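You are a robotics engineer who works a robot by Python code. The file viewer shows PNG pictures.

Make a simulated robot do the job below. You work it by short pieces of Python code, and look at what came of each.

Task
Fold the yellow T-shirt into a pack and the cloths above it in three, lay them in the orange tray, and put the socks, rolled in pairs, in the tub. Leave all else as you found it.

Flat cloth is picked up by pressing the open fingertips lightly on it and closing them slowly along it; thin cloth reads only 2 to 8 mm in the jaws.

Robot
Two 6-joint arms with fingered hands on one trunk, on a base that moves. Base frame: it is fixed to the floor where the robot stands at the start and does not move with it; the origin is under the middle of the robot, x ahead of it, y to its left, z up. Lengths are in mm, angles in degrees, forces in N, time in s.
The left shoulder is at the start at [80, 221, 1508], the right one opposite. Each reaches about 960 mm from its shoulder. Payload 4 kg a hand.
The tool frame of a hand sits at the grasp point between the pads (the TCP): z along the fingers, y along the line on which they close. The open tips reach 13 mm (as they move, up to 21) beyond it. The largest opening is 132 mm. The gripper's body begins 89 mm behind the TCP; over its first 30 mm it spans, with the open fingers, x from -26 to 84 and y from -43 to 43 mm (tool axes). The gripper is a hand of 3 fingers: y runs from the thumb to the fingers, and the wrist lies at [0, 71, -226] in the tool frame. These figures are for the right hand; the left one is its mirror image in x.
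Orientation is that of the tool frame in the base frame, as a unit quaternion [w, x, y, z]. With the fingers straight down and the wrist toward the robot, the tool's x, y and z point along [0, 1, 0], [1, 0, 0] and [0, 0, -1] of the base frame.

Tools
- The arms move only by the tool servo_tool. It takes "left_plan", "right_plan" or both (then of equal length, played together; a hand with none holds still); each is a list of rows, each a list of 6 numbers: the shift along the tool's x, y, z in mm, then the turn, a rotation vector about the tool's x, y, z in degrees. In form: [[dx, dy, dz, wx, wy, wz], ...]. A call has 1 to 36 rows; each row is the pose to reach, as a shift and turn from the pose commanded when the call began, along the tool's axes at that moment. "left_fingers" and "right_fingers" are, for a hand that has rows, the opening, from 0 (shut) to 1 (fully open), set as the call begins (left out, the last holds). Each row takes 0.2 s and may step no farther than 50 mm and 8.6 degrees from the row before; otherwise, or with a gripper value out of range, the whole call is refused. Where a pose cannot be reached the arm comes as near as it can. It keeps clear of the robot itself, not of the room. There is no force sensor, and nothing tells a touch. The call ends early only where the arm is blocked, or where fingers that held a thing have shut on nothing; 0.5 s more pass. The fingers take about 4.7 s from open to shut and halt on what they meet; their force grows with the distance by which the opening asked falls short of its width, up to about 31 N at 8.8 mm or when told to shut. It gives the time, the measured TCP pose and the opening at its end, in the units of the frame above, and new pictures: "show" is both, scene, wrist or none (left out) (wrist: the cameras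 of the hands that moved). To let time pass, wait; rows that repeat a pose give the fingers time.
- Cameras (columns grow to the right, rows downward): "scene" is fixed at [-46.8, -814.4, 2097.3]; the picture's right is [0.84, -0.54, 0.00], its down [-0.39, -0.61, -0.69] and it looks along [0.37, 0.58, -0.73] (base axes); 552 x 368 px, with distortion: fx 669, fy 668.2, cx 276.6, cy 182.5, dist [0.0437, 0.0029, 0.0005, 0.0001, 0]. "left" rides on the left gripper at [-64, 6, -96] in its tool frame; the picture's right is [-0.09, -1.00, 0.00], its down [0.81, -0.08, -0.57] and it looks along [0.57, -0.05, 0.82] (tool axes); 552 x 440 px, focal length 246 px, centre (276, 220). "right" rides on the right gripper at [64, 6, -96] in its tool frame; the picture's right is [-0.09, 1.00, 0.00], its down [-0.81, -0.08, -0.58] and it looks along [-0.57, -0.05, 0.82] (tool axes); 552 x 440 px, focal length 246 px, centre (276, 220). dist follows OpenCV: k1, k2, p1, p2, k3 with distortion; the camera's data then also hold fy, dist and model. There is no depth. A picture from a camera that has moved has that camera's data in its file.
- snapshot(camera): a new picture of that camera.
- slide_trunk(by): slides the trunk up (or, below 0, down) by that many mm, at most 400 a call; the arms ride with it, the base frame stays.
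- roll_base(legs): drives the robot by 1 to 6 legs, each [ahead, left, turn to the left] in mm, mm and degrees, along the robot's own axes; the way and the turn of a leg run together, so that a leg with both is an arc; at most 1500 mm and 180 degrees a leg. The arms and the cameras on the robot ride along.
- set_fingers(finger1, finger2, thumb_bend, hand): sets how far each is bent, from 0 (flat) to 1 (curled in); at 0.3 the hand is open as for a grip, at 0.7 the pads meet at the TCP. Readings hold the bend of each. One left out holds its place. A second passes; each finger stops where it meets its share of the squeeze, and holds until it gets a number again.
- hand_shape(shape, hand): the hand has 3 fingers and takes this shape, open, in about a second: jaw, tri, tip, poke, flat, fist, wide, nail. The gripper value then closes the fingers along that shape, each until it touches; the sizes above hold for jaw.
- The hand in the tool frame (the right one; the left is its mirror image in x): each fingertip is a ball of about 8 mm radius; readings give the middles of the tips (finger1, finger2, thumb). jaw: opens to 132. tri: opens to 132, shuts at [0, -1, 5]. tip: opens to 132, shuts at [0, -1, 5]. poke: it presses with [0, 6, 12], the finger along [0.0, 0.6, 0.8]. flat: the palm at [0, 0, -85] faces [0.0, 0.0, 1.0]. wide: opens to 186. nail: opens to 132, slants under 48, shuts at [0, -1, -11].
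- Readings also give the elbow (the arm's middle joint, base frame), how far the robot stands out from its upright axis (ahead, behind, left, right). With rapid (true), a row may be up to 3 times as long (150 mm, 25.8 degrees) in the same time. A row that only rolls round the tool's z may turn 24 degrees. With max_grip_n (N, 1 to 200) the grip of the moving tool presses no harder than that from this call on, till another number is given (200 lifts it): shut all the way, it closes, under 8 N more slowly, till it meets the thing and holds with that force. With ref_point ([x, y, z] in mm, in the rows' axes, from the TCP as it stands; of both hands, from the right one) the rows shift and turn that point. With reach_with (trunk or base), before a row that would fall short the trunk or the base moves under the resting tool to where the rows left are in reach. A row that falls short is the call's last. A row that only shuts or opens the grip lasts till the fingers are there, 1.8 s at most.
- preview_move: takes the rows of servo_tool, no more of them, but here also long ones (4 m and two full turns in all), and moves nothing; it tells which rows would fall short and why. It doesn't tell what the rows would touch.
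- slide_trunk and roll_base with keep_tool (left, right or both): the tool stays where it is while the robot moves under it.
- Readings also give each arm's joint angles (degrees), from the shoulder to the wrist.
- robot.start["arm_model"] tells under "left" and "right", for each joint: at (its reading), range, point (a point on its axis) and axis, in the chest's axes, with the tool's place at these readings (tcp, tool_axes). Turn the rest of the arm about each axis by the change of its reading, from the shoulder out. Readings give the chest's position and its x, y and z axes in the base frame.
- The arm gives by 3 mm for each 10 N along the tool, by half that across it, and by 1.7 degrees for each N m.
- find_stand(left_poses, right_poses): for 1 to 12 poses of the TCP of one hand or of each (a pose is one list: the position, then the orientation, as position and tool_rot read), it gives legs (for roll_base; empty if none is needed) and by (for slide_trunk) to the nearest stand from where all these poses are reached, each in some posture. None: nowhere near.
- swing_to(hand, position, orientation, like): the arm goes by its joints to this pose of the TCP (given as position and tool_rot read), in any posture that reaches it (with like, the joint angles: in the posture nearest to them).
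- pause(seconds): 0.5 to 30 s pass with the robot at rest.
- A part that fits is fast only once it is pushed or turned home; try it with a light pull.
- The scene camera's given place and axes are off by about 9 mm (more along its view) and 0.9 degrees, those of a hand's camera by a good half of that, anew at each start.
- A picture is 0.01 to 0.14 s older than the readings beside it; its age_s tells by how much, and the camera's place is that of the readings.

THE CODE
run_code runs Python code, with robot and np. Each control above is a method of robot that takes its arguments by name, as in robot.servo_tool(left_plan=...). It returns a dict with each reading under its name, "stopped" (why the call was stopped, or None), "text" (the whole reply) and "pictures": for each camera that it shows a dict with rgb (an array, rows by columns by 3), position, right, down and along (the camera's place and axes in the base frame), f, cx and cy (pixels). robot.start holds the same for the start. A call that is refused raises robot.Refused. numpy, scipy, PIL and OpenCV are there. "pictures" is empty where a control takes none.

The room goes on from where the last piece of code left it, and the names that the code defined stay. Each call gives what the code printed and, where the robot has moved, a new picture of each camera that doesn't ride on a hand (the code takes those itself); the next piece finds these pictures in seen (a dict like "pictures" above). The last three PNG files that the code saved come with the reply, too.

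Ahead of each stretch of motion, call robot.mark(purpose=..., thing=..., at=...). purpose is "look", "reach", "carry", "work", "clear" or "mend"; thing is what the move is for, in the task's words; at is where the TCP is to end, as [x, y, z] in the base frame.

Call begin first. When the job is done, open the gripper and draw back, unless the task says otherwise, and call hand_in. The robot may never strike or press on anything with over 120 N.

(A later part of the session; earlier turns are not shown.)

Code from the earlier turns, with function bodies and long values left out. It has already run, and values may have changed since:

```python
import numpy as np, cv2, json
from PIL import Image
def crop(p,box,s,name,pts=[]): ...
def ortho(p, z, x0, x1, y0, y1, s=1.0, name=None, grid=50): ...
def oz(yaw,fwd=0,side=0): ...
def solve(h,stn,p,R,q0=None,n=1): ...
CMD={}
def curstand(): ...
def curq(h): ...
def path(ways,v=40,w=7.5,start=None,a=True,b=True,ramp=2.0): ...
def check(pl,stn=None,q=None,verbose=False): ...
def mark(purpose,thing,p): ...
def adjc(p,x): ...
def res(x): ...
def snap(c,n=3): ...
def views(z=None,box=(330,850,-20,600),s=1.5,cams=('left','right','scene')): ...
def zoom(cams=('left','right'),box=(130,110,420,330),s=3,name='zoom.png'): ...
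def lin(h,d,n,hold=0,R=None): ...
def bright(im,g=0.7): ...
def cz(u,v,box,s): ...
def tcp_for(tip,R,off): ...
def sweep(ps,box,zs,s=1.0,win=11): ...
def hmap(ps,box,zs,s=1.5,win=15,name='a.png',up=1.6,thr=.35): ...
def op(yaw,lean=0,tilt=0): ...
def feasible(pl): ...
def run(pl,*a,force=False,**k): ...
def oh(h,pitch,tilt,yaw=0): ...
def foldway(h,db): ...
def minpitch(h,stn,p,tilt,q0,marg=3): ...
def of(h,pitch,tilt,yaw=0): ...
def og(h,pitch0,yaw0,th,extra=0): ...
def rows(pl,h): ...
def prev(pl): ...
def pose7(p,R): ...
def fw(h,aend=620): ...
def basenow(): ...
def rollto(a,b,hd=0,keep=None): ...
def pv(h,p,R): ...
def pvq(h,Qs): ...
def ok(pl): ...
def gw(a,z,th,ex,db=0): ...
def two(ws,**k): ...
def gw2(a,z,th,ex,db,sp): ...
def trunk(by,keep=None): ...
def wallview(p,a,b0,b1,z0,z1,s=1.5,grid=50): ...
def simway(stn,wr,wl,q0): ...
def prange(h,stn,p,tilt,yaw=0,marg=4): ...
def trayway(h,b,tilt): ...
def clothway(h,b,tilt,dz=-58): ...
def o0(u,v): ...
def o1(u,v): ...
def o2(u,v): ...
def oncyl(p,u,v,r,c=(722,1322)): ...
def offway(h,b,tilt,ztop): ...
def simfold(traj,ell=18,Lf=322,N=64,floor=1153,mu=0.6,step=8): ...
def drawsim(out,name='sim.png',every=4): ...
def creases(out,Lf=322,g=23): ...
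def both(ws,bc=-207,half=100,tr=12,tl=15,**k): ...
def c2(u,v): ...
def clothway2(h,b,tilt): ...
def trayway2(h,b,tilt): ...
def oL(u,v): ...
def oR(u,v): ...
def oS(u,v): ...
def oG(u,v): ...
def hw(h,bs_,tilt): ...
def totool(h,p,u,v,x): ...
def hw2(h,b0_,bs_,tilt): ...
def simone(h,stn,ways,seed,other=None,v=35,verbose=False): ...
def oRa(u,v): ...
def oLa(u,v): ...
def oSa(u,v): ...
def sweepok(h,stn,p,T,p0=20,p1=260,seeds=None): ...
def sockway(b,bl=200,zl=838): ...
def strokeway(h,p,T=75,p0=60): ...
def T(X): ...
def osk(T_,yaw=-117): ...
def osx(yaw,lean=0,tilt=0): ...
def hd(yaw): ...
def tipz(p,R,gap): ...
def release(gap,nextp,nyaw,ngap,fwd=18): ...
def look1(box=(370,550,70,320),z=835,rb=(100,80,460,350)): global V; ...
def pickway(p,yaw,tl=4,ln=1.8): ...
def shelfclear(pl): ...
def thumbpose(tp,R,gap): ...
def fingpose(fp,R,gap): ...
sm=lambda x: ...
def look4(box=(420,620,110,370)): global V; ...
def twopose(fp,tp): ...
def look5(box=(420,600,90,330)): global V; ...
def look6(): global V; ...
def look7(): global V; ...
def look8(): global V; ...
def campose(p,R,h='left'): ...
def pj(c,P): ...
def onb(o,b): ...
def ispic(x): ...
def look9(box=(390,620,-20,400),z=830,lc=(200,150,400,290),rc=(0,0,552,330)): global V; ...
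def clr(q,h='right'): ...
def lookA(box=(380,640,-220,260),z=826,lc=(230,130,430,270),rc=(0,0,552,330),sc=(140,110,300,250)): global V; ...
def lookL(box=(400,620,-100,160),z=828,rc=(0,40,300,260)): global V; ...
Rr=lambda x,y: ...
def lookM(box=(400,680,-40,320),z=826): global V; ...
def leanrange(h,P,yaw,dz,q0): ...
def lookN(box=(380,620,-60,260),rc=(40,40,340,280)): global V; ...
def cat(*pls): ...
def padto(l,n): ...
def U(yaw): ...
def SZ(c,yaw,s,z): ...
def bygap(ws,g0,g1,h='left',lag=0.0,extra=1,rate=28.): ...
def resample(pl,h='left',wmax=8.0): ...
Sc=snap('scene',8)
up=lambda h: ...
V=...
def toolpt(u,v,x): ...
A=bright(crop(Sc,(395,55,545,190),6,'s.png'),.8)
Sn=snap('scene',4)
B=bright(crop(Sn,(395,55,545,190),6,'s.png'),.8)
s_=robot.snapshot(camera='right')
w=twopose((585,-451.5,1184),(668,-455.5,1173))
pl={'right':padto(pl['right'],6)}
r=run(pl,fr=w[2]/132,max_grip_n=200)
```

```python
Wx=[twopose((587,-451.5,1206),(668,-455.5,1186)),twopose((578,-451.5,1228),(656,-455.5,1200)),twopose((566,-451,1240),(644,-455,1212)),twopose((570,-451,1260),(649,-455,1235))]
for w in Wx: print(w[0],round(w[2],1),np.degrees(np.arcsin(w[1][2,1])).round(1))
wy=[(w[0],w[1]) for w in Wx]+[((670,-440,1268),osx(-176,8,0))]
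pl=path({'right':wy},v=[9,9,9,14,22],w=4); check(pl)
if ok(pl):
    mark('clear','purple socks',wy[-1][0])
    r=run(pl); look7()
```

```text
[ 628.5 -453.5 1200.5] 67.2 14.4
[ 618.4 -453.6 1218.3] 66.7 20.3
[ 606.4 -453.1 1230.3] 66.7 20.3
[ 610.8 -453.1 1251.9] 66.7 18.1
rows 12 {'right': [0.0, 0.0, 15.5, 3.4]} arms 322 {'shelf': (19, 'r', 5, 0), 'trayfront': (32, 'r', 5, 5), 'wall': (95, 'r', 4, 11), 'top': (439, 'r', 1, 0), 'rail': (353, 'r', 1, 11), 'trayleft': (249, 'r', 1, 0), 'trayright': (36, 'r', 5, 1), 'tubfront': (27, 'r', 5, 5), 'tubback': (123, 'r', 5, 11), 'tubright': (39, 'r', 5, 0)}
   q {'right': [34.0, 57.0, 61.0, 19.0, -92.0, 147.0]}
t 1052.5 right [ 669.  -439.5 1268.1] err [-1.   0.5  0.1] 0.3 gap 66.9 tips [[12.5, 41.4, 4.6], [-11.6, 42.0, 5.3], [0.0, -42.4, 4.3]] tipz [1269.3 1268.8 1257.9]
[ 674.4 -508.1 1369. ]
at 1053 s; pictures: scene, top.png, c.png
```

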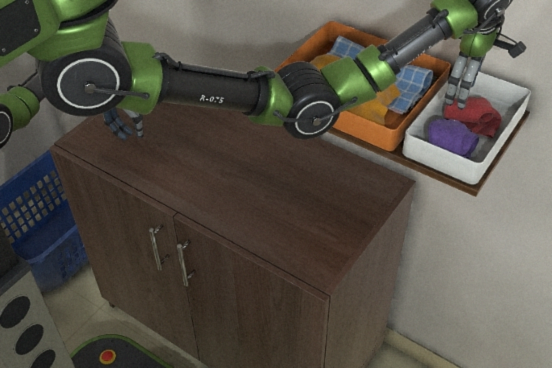

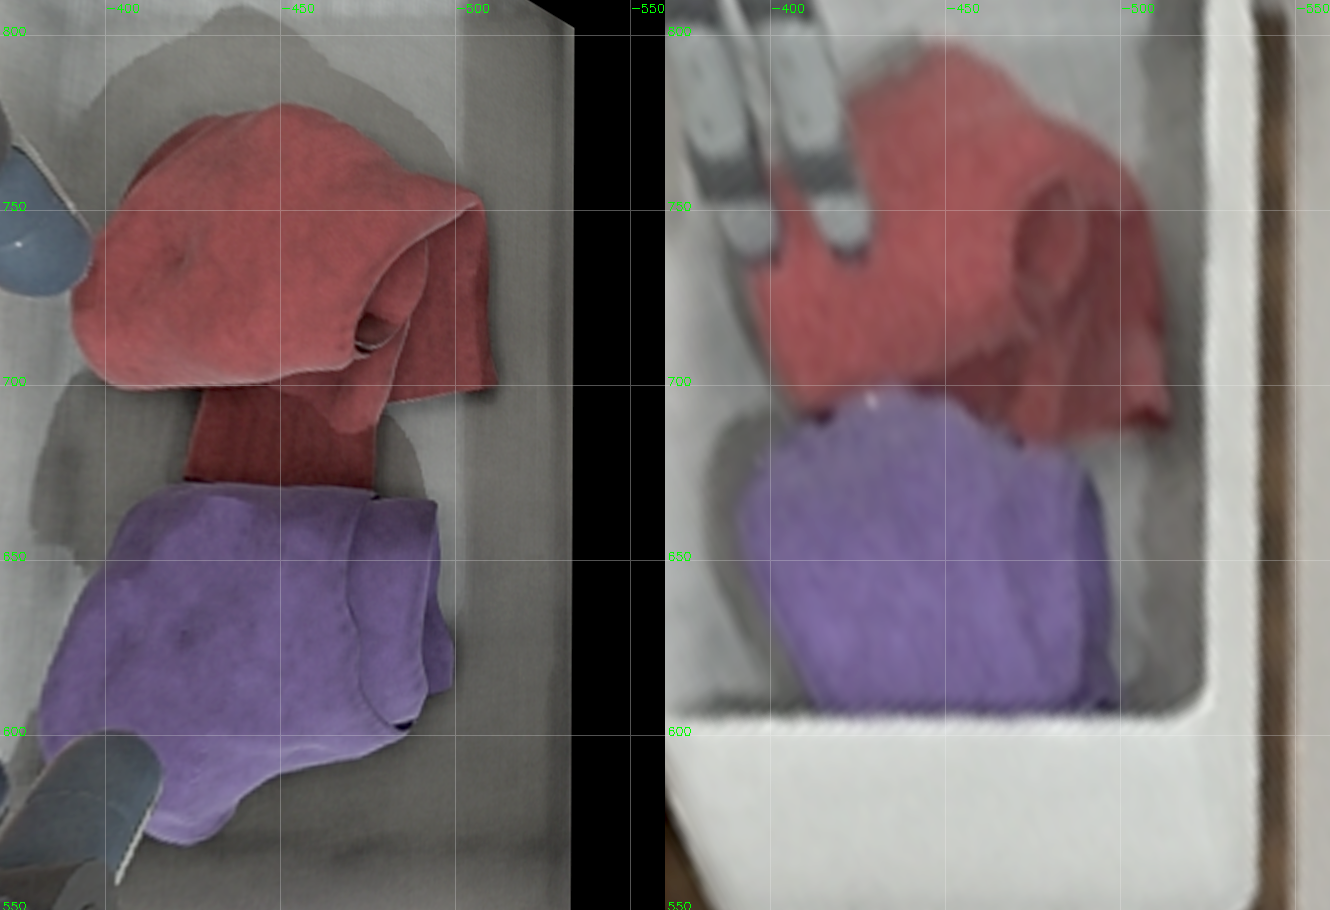

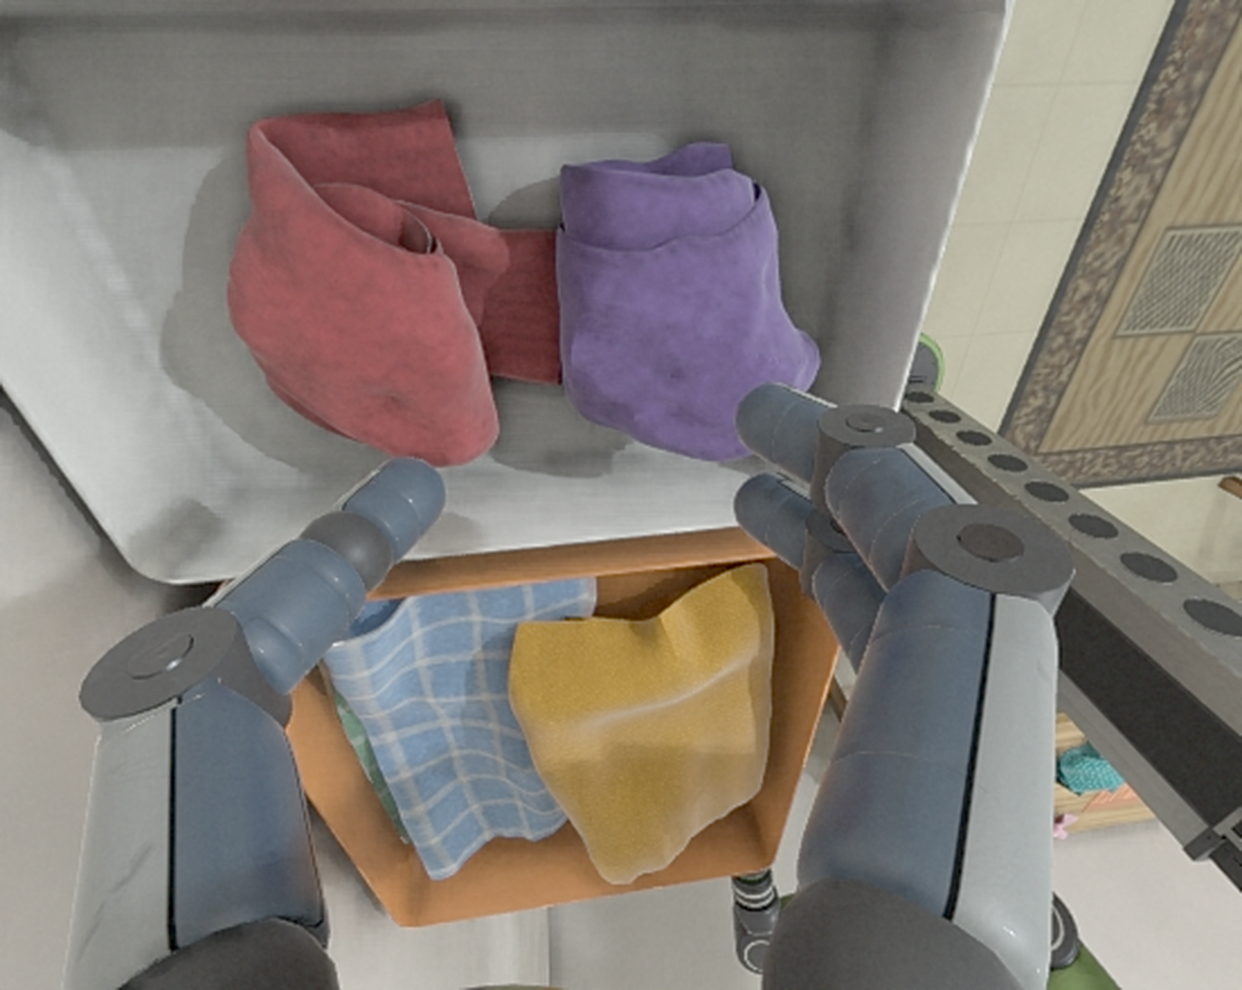

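```python
Vr=snap('right',6); Vs=snap('scene',6)
Image.fromarray(bright(crop(Vr,(90,30,270,220),6,'c.png'),.6)).save('c.png')
for z in (1160,1180,1195):
    pass
im=np.hstack([np.vstack([ortho(v,z,650,810,-530,-380,3) for v in (Vr,Vs)]) for z in (1170,1185,1200)])
Image.fromarray(bright(im,.7)).save('top.png')
q0=curq('right')
for P in [(760,-440,1205),(740,-445,1200),(700,-460,1200)]:
    for yw in (-165,-175):
        print(P,yw,leanrange('right',np.array(P,float),yw,0,q0), [solve('right',curstand(),np.array(P,float),osx(yw,l,0),q0)[1].round(1) for l in (-20,-10,0,10)])
```

```text
(760, -440, 1205) -165 None [np.float64(0.0), np.float64(0.0), np.float64(3.7), np.float64(31.2)]
(760, -440, 1205) -175 None [np.float64(0.0), np.float64(0.0), np.float64(0.0), np.float64(27.7)]
(740, -445, 1200) -165 None [np.float64(0.0), np.float64(0.0), np.float64(0.0), np.float64(17.4)]
(740, -445, 1200) -175 None [np.float64(0.0), np.float64(0.0), np.float64(0.0), np.float64(13.8)]
(700, -460, 1200) -165 [-42, 12] [np.float64(0.0), np.float64(0.0), np.float64(0.0), np.float64(0.0)]
(700, -460, 1200) -175 [-42, 12] [np.float64(0.0), np.float64(0.0), np.float64(0.0), np.float64(0.0)]
at 1053 s; pictures: c.png, top.png
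```

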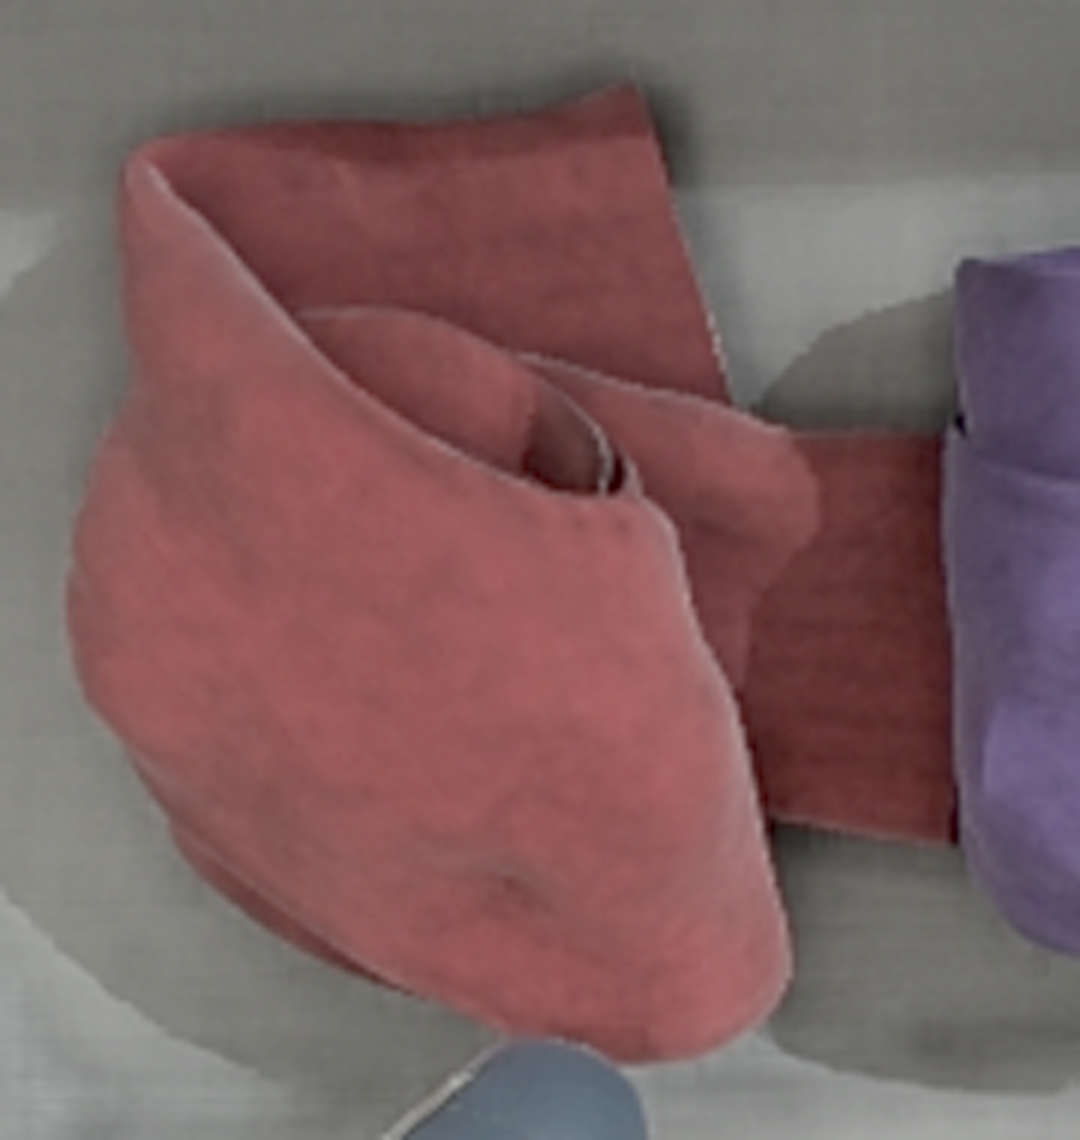

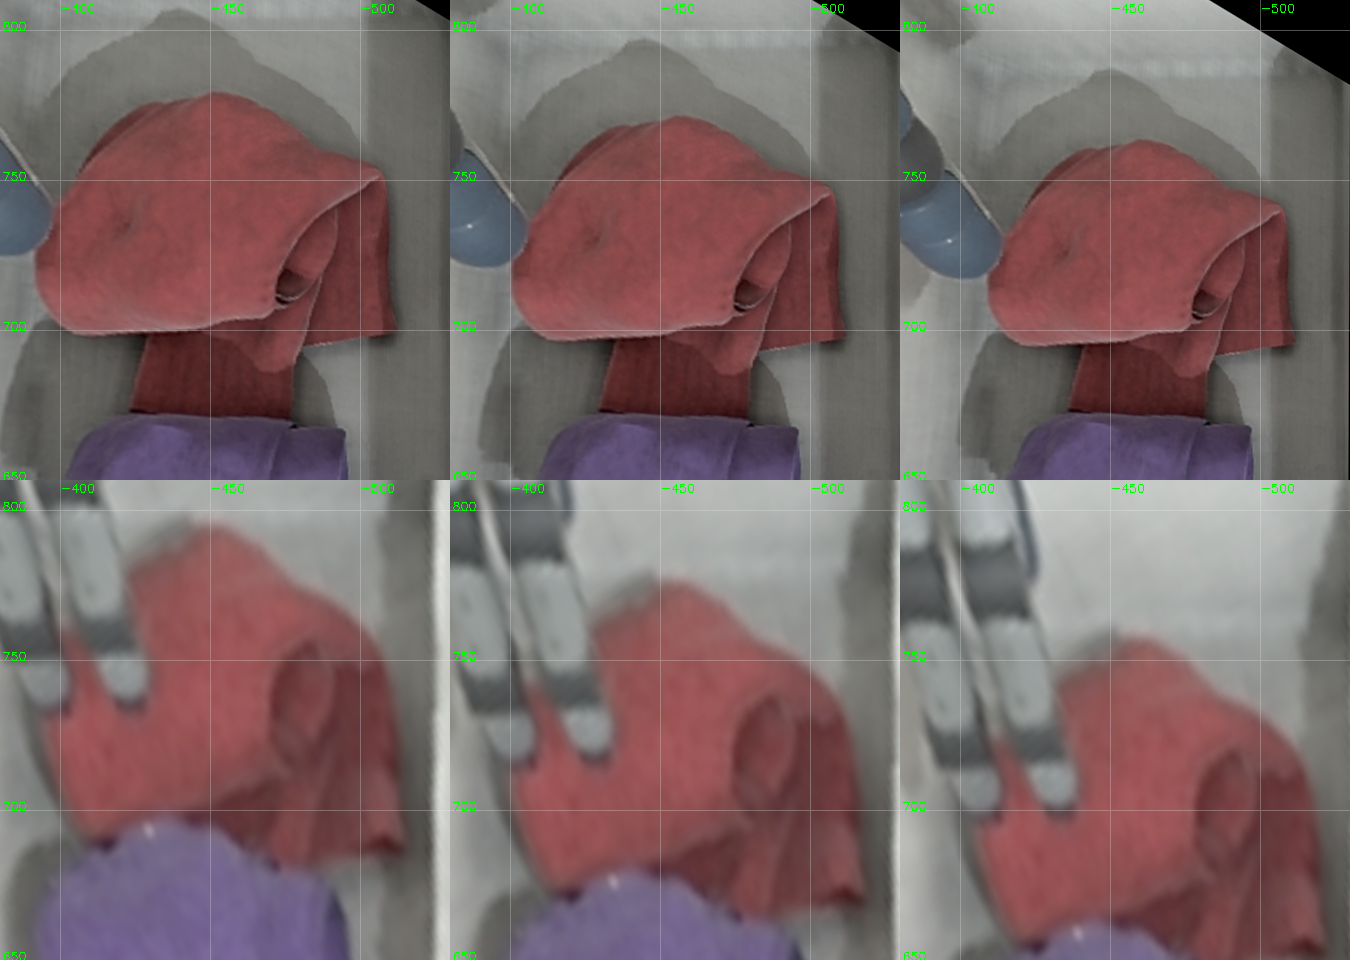

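```python
Rr=osx(-166,-12,0)
wy=[((705,-438,1262),osx(-171,-3,0)),((745,-440,1245),osx(-167,-11,0)),((768,-441,1216),Rr)]
pl=path({'right':wy},v=11,w=4); check(pl)
if ok(pl):
    mark('reach','red socks',wy[-1][0])
    r=run(pl,fr=6/132); look7()
```

```text
rows 12 {'right': [0.0, 0.0, 24.0, 3.7]} arms 322 {'shelf': (48, 'r', 5, 11), 'trayfront': (106, 'r', 5, 0), 'wall': (26, 'r', 5, 11), 'top': (476, 'r', 4, 11), 'rail': (354, 'r', 1, 0), 'trayleft': (257, 'r', 1, 0), 'trayright': (28, 'r', 5, 11), 'tubfront': (101, 'r', 5, 0), 'tubback': (18, 'r', 5, 11), 'tubright': (54, 'r', 5, 11)}
   q {'right': [35.0, 61.0, 39.0, 40.0, -67.0, 126.0]}
t 1055.8 right [ 767.8 -440.3 1215.6] err [-0.2  0.7 -0.4] 0.3 gap 6.4 tips [[12.4, 10.9, 4.8], [-11.7, 11.3, 5.2], [-0.6, -12.1, 4.1]] tipz [1208.6 1208.2 1214.1]
[ 751.6 -515.4 1310.8]
at 1056 s; pictures: scene, top.png, c.png
```

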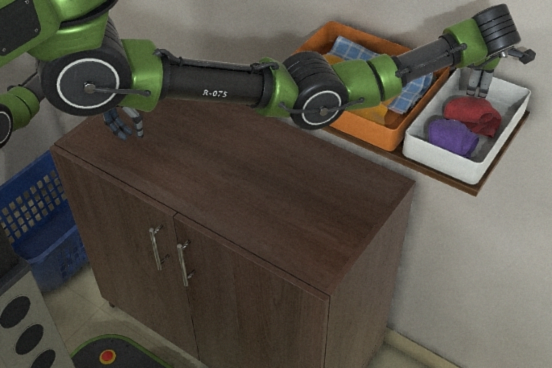

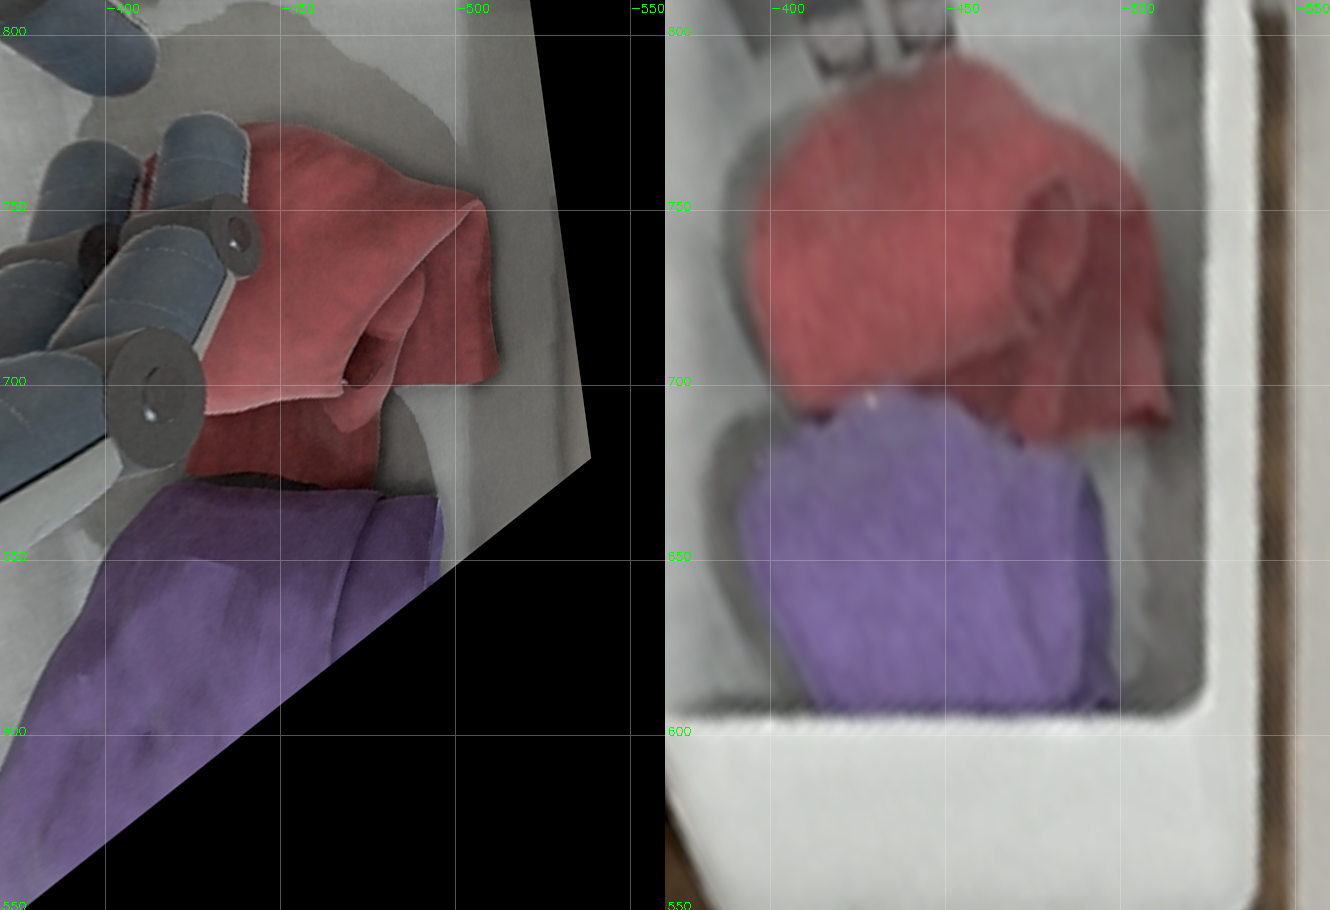

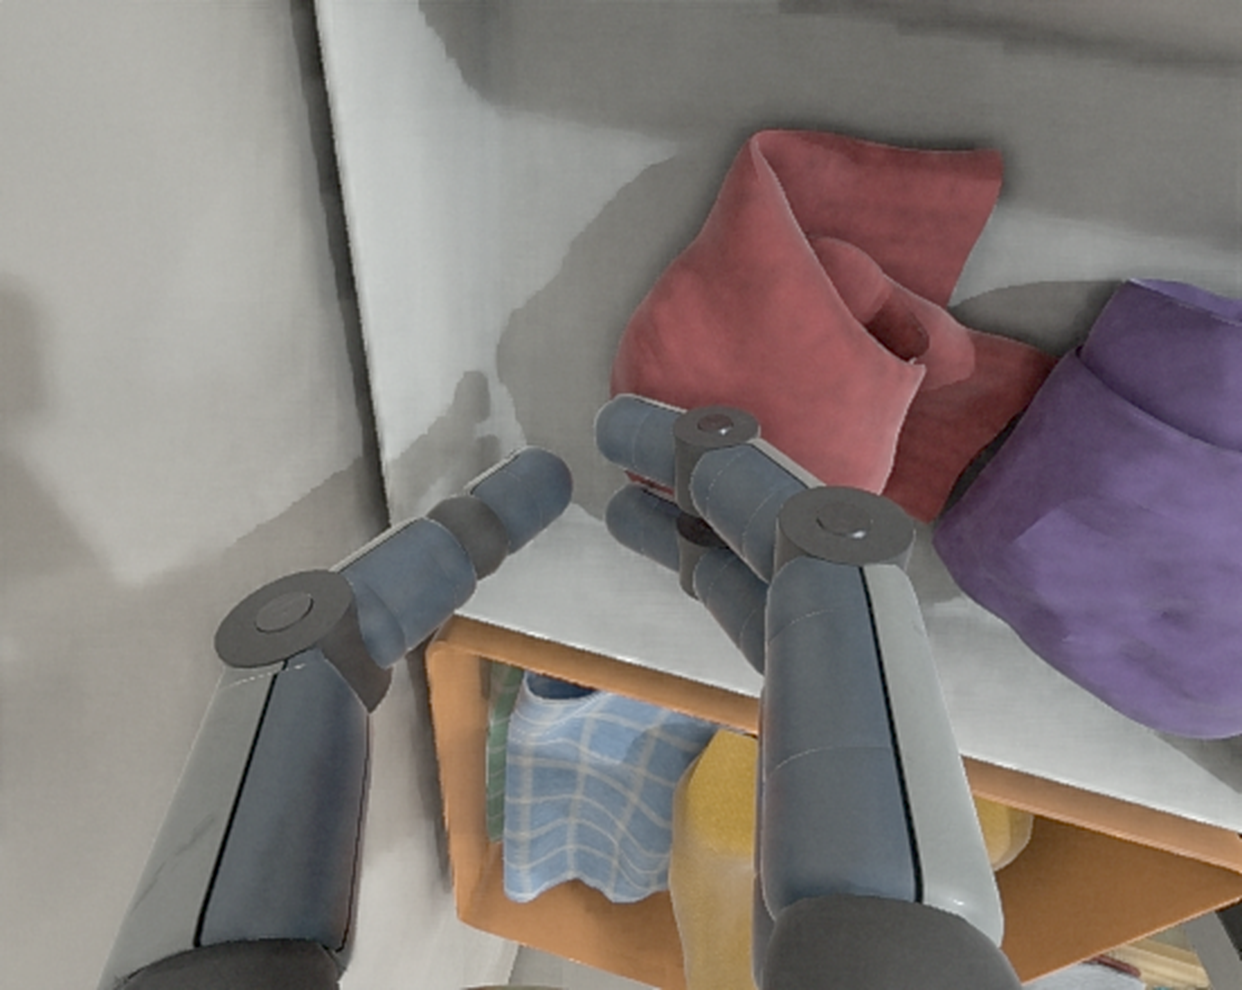

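```python
wy=[((764,-442,1200),Rr),((745,-449,1198),Rr),((725,-456,1199),osx(-166,-9,0)),((708,-463,1198),osx(-166,-6,0))]
pl=path({'right':wy},v=8,w=3); check(pl)
if ok(pl):
    mark('work','red socks',wy[-1][0])
    r=run(pl); look7()
```

```text
rows 11 {'right': [0.0, 0.0, 36.6, 2.9]} arms 322 {'shelf': (30, 'r', 5, 10), 'trayfront': (112, 'r', 1, 5), 'wall': (26, 'r', 5, 0), 'top': (459, 'r', 4, 3), 'rail': (357, 'r', 1, 0), 'trayleft': (264, 'r', 1, 3), 'trayright': (25, 'r', 5, 1), 'tubfront': (108, 'r', 5, 10), 'tubback': (16, 'r', 5, 1), 'tubright': (30, 'r', 5, 10)}
   q {'right': [38.0, 55.0, 50.0, 36.0, -76.0, 128.0]}
t 1058.4 right [ 707.8 -462.2 1197.8] err [-0.2  0.8 -0.2] 0.3 gap 6.4 tips [[12.4, 10.9, 4.8], [-11.7, 11.3, 5.2], [-0.6, -12.1, 4.1]] tipz [1191.8 1191.5 1195. ]
[ 701.4 -534.8 1295.9]
at 1059 s; pictures: scene, top.png, c.png
```

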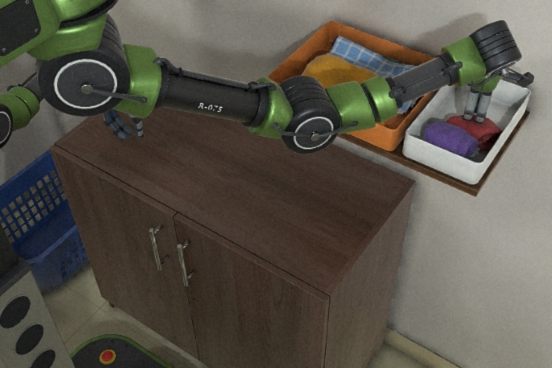

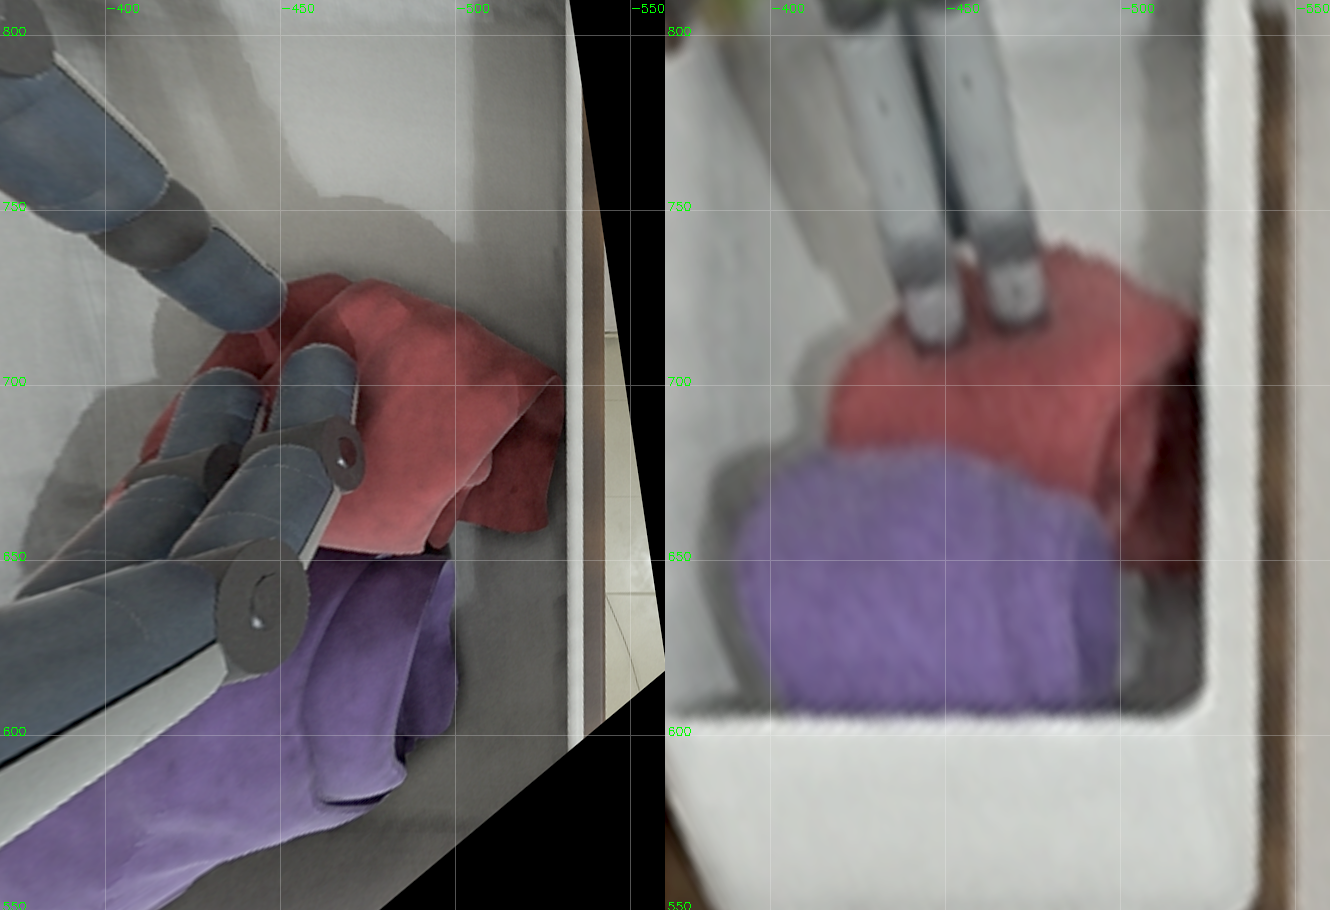

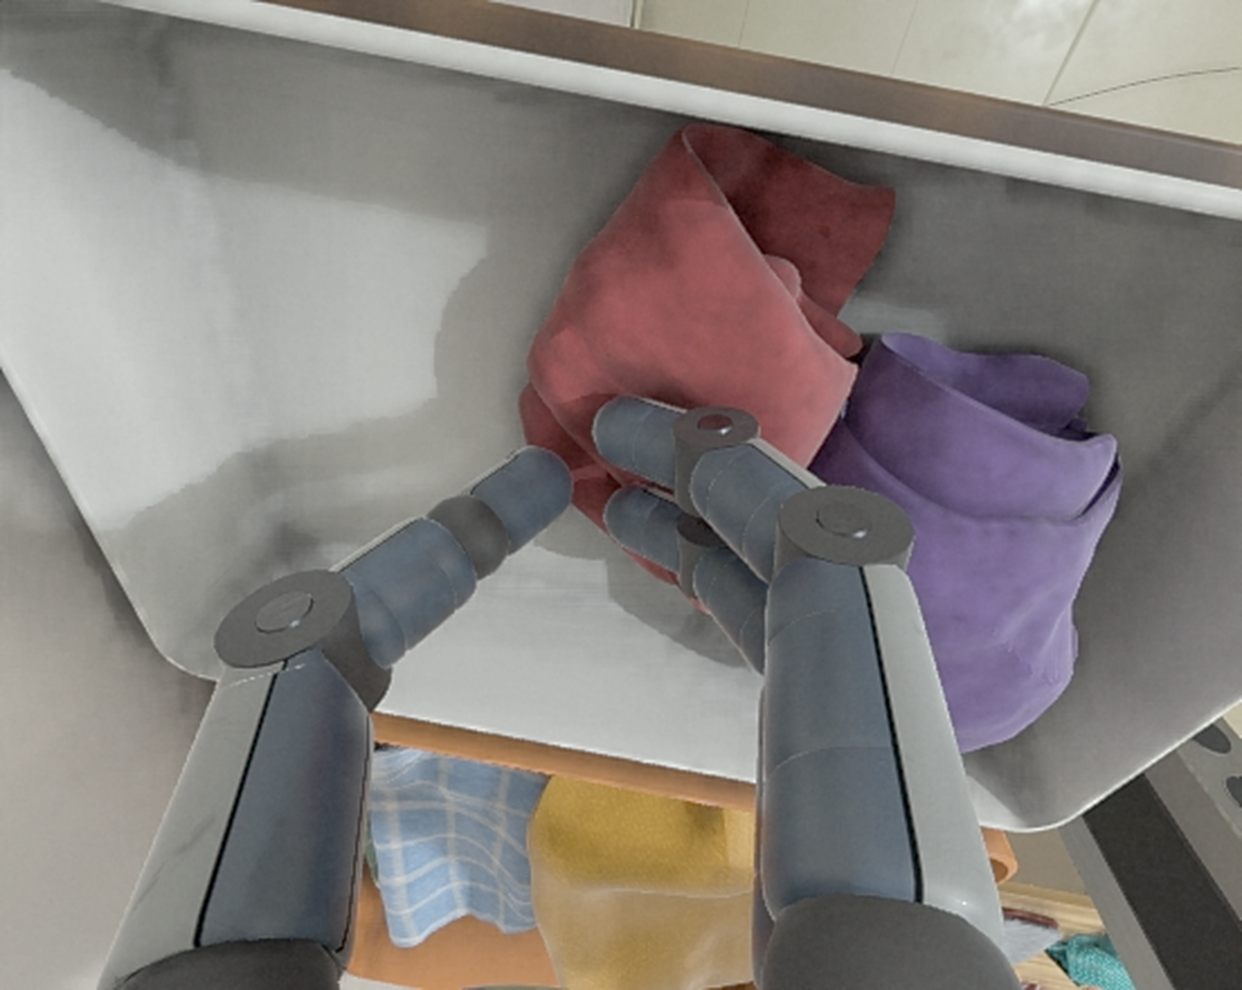

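```python
wy=[((708,-462,1222),osx(-167,-4,0)),((685,-452,1262),osx(-171,4,0)),((655,-448,1290),osx(-174,10,0))]
pl=path({'right':wy},v=16,w=4); check(pl)
if ok(pl):
    mark('clear','red socks',wy[-1][0])
    r=run(pl,fr=70/132); look7()
    Image.fromarray(bright(crop(V['scene'],(400,85,520,190),9,'s.png'),.7)).save('s.png')
```

```text
rows 9 {'right': [0.0, 0.0, 18.3, 3.4]} arms 322 {'shelf': (36, 'r', 5, 0), 'trayfront': (106, 'r', 5, 8), 'wall': (80, 'r', 4, 2), 'top': (470, 'r', 4, 0), 'rail': (362, 'r', 1, 6), 'trayleft': (267, 'r', 1, 6), 'trayright': (46, 'r', 5, 0), 'tubfront': (101, 'r', 5, 8), 'tubback': (72, 'r', 5, 0), 'tubright': (31, 'r', 5, 0)}
   q {'right': [35.0, 59.0, 62.0, 19.0, -97.0, 145.0]}
t 1064.7 right [ 655.  -447.8 1289.8] err [-0.   0.2 -0.2] 0.3 gap 69.4 tips [[12.3, 42.9, 5.3], [-12.4, 43.2, 4.8], [0.0, -43.8, 3.8]] tipz [1291.8 1292.4 1278.6]
[ 665.9 -515.8 1391. ]
at 1065 s; pictures: scene, top.png, c.png, s.png
```

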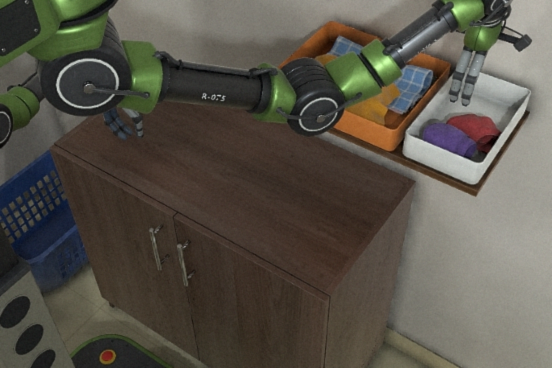

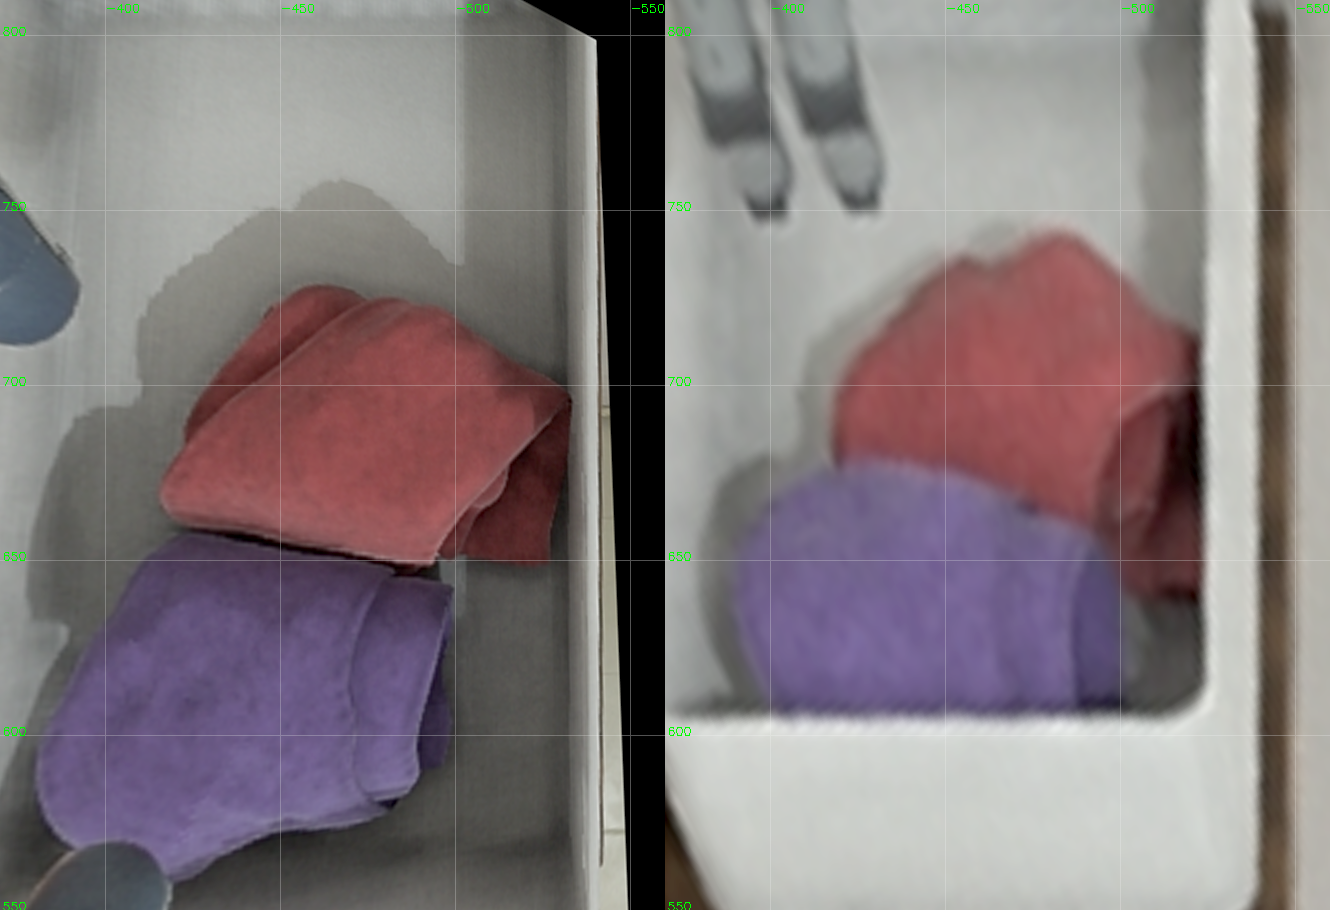

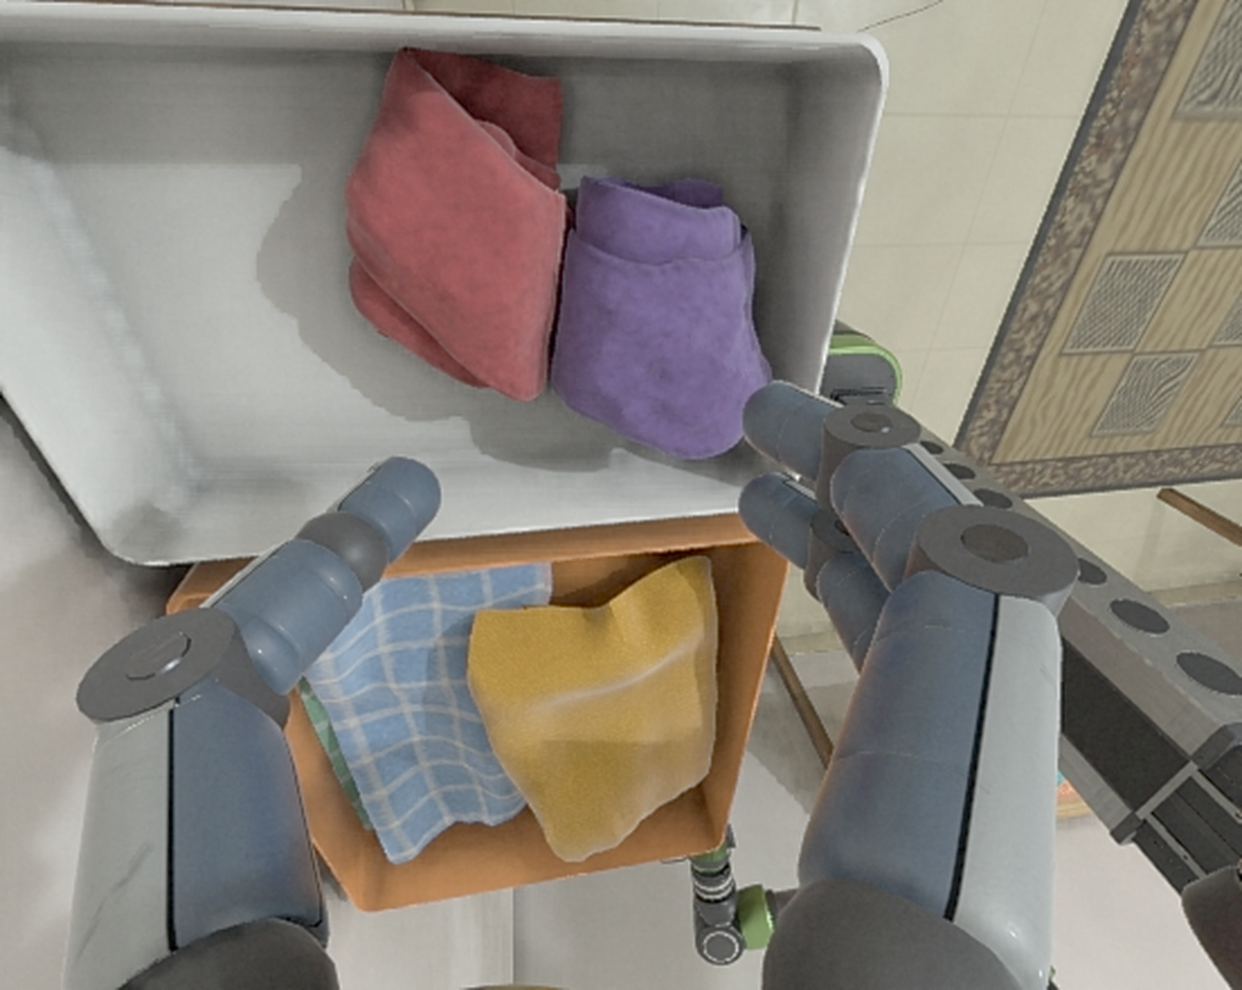

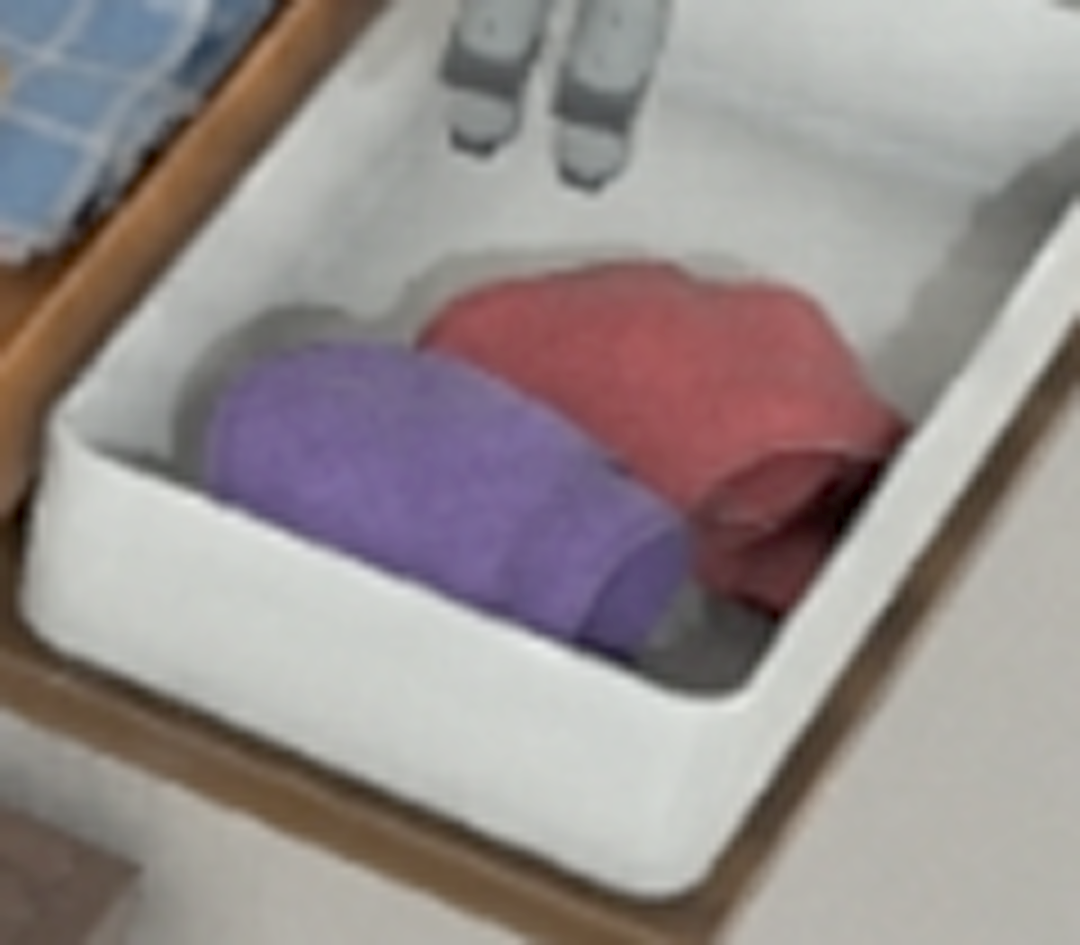

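```python
wR=[((600,-440,1322),oz(-172,14)),((520,-400,1340),oz(-165,18)),((460,-350,1330),oz(-158,20))]
wL=[((455,330,955),osx(93,-20,0)),((420,340,1000),osx(90,-14,0)),((385,345,1030),osx(88,-10,0))]
pl=path({'right':wR,'left':wL},v=22,w=4); check(pl)
if ok(pl):
    mark('clear','socks',wR[-1][0])
    r=run(pl,fl=1,fr=1)
    Sf=snap('scene',6); Vr=snap('right',4)
    Image.fromarray(bright(Sf['rgb'],.8)).resize((1380,920),Image.LANCZOS).save('s.png')
    Image.fromarray(bright(Vr['rgb'],.65)).resize((1242,990),Image.LANCZOS).save('c.png')
    s0=robot.start['pictures']['scene']['rgb']; Image.fromarray(bright(np.asarray(s0),.8)).resize((1380,920),Image.LANCZOS).save('top.png')
```

```text
rows 15 {'right': [0.0, 0.0, 5.3, 6.5], 'left': [0.2, 0.1, 0.0, 3.8]} arms 322 {'shelf': (124, 'r', 5, 0), 'trayfront': (99, 'r', 5, 5), 'wall': (112, 'r', 4, 0), 'top': (161, 'l', 4, 0), 'rail': (244, 'l', 3, 7), 'trayleft': (266, 'r', 1, 1), 'trayright': (84, 'r', 5, 0), 'tubfront': (97, 'r', 5, 4), 'tubback': (150, 'r', 5, 0), 'tubright': (93, 'r', 5, 0)}
   q {'right': [53.0, 27.0, 128.0, 58.0, -110.0, 146.0], 'left': [16.0, -10.0, 118.0, 54.0, -115.0, 93.0]}
t 1068.7 right [ 458.7 -349.8 1329.5] err [-1.3  0.2 -0.5] 0.2 gap 130.6 tips [[11.8, 73.8, 4.5], [-12.2, 73.7, 5.0], [0.0, -75.5, 4.3]] tipz [1303.2 1299.7 1349.6]
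t 1068.7 left [ 386.4  343.4 1030.7] err [ 1.4 -1.6  0.7] 0.3 gap 131.8 tips [[-11.1, 74.3, 5.4], [12.8, 74.2, 4.7], [-0.4, -75.0, 4.0]] tipz [1012.7 1013.5 1039.5]
at 1069 s; pictures: scene, s.png, c.png, top.png
```

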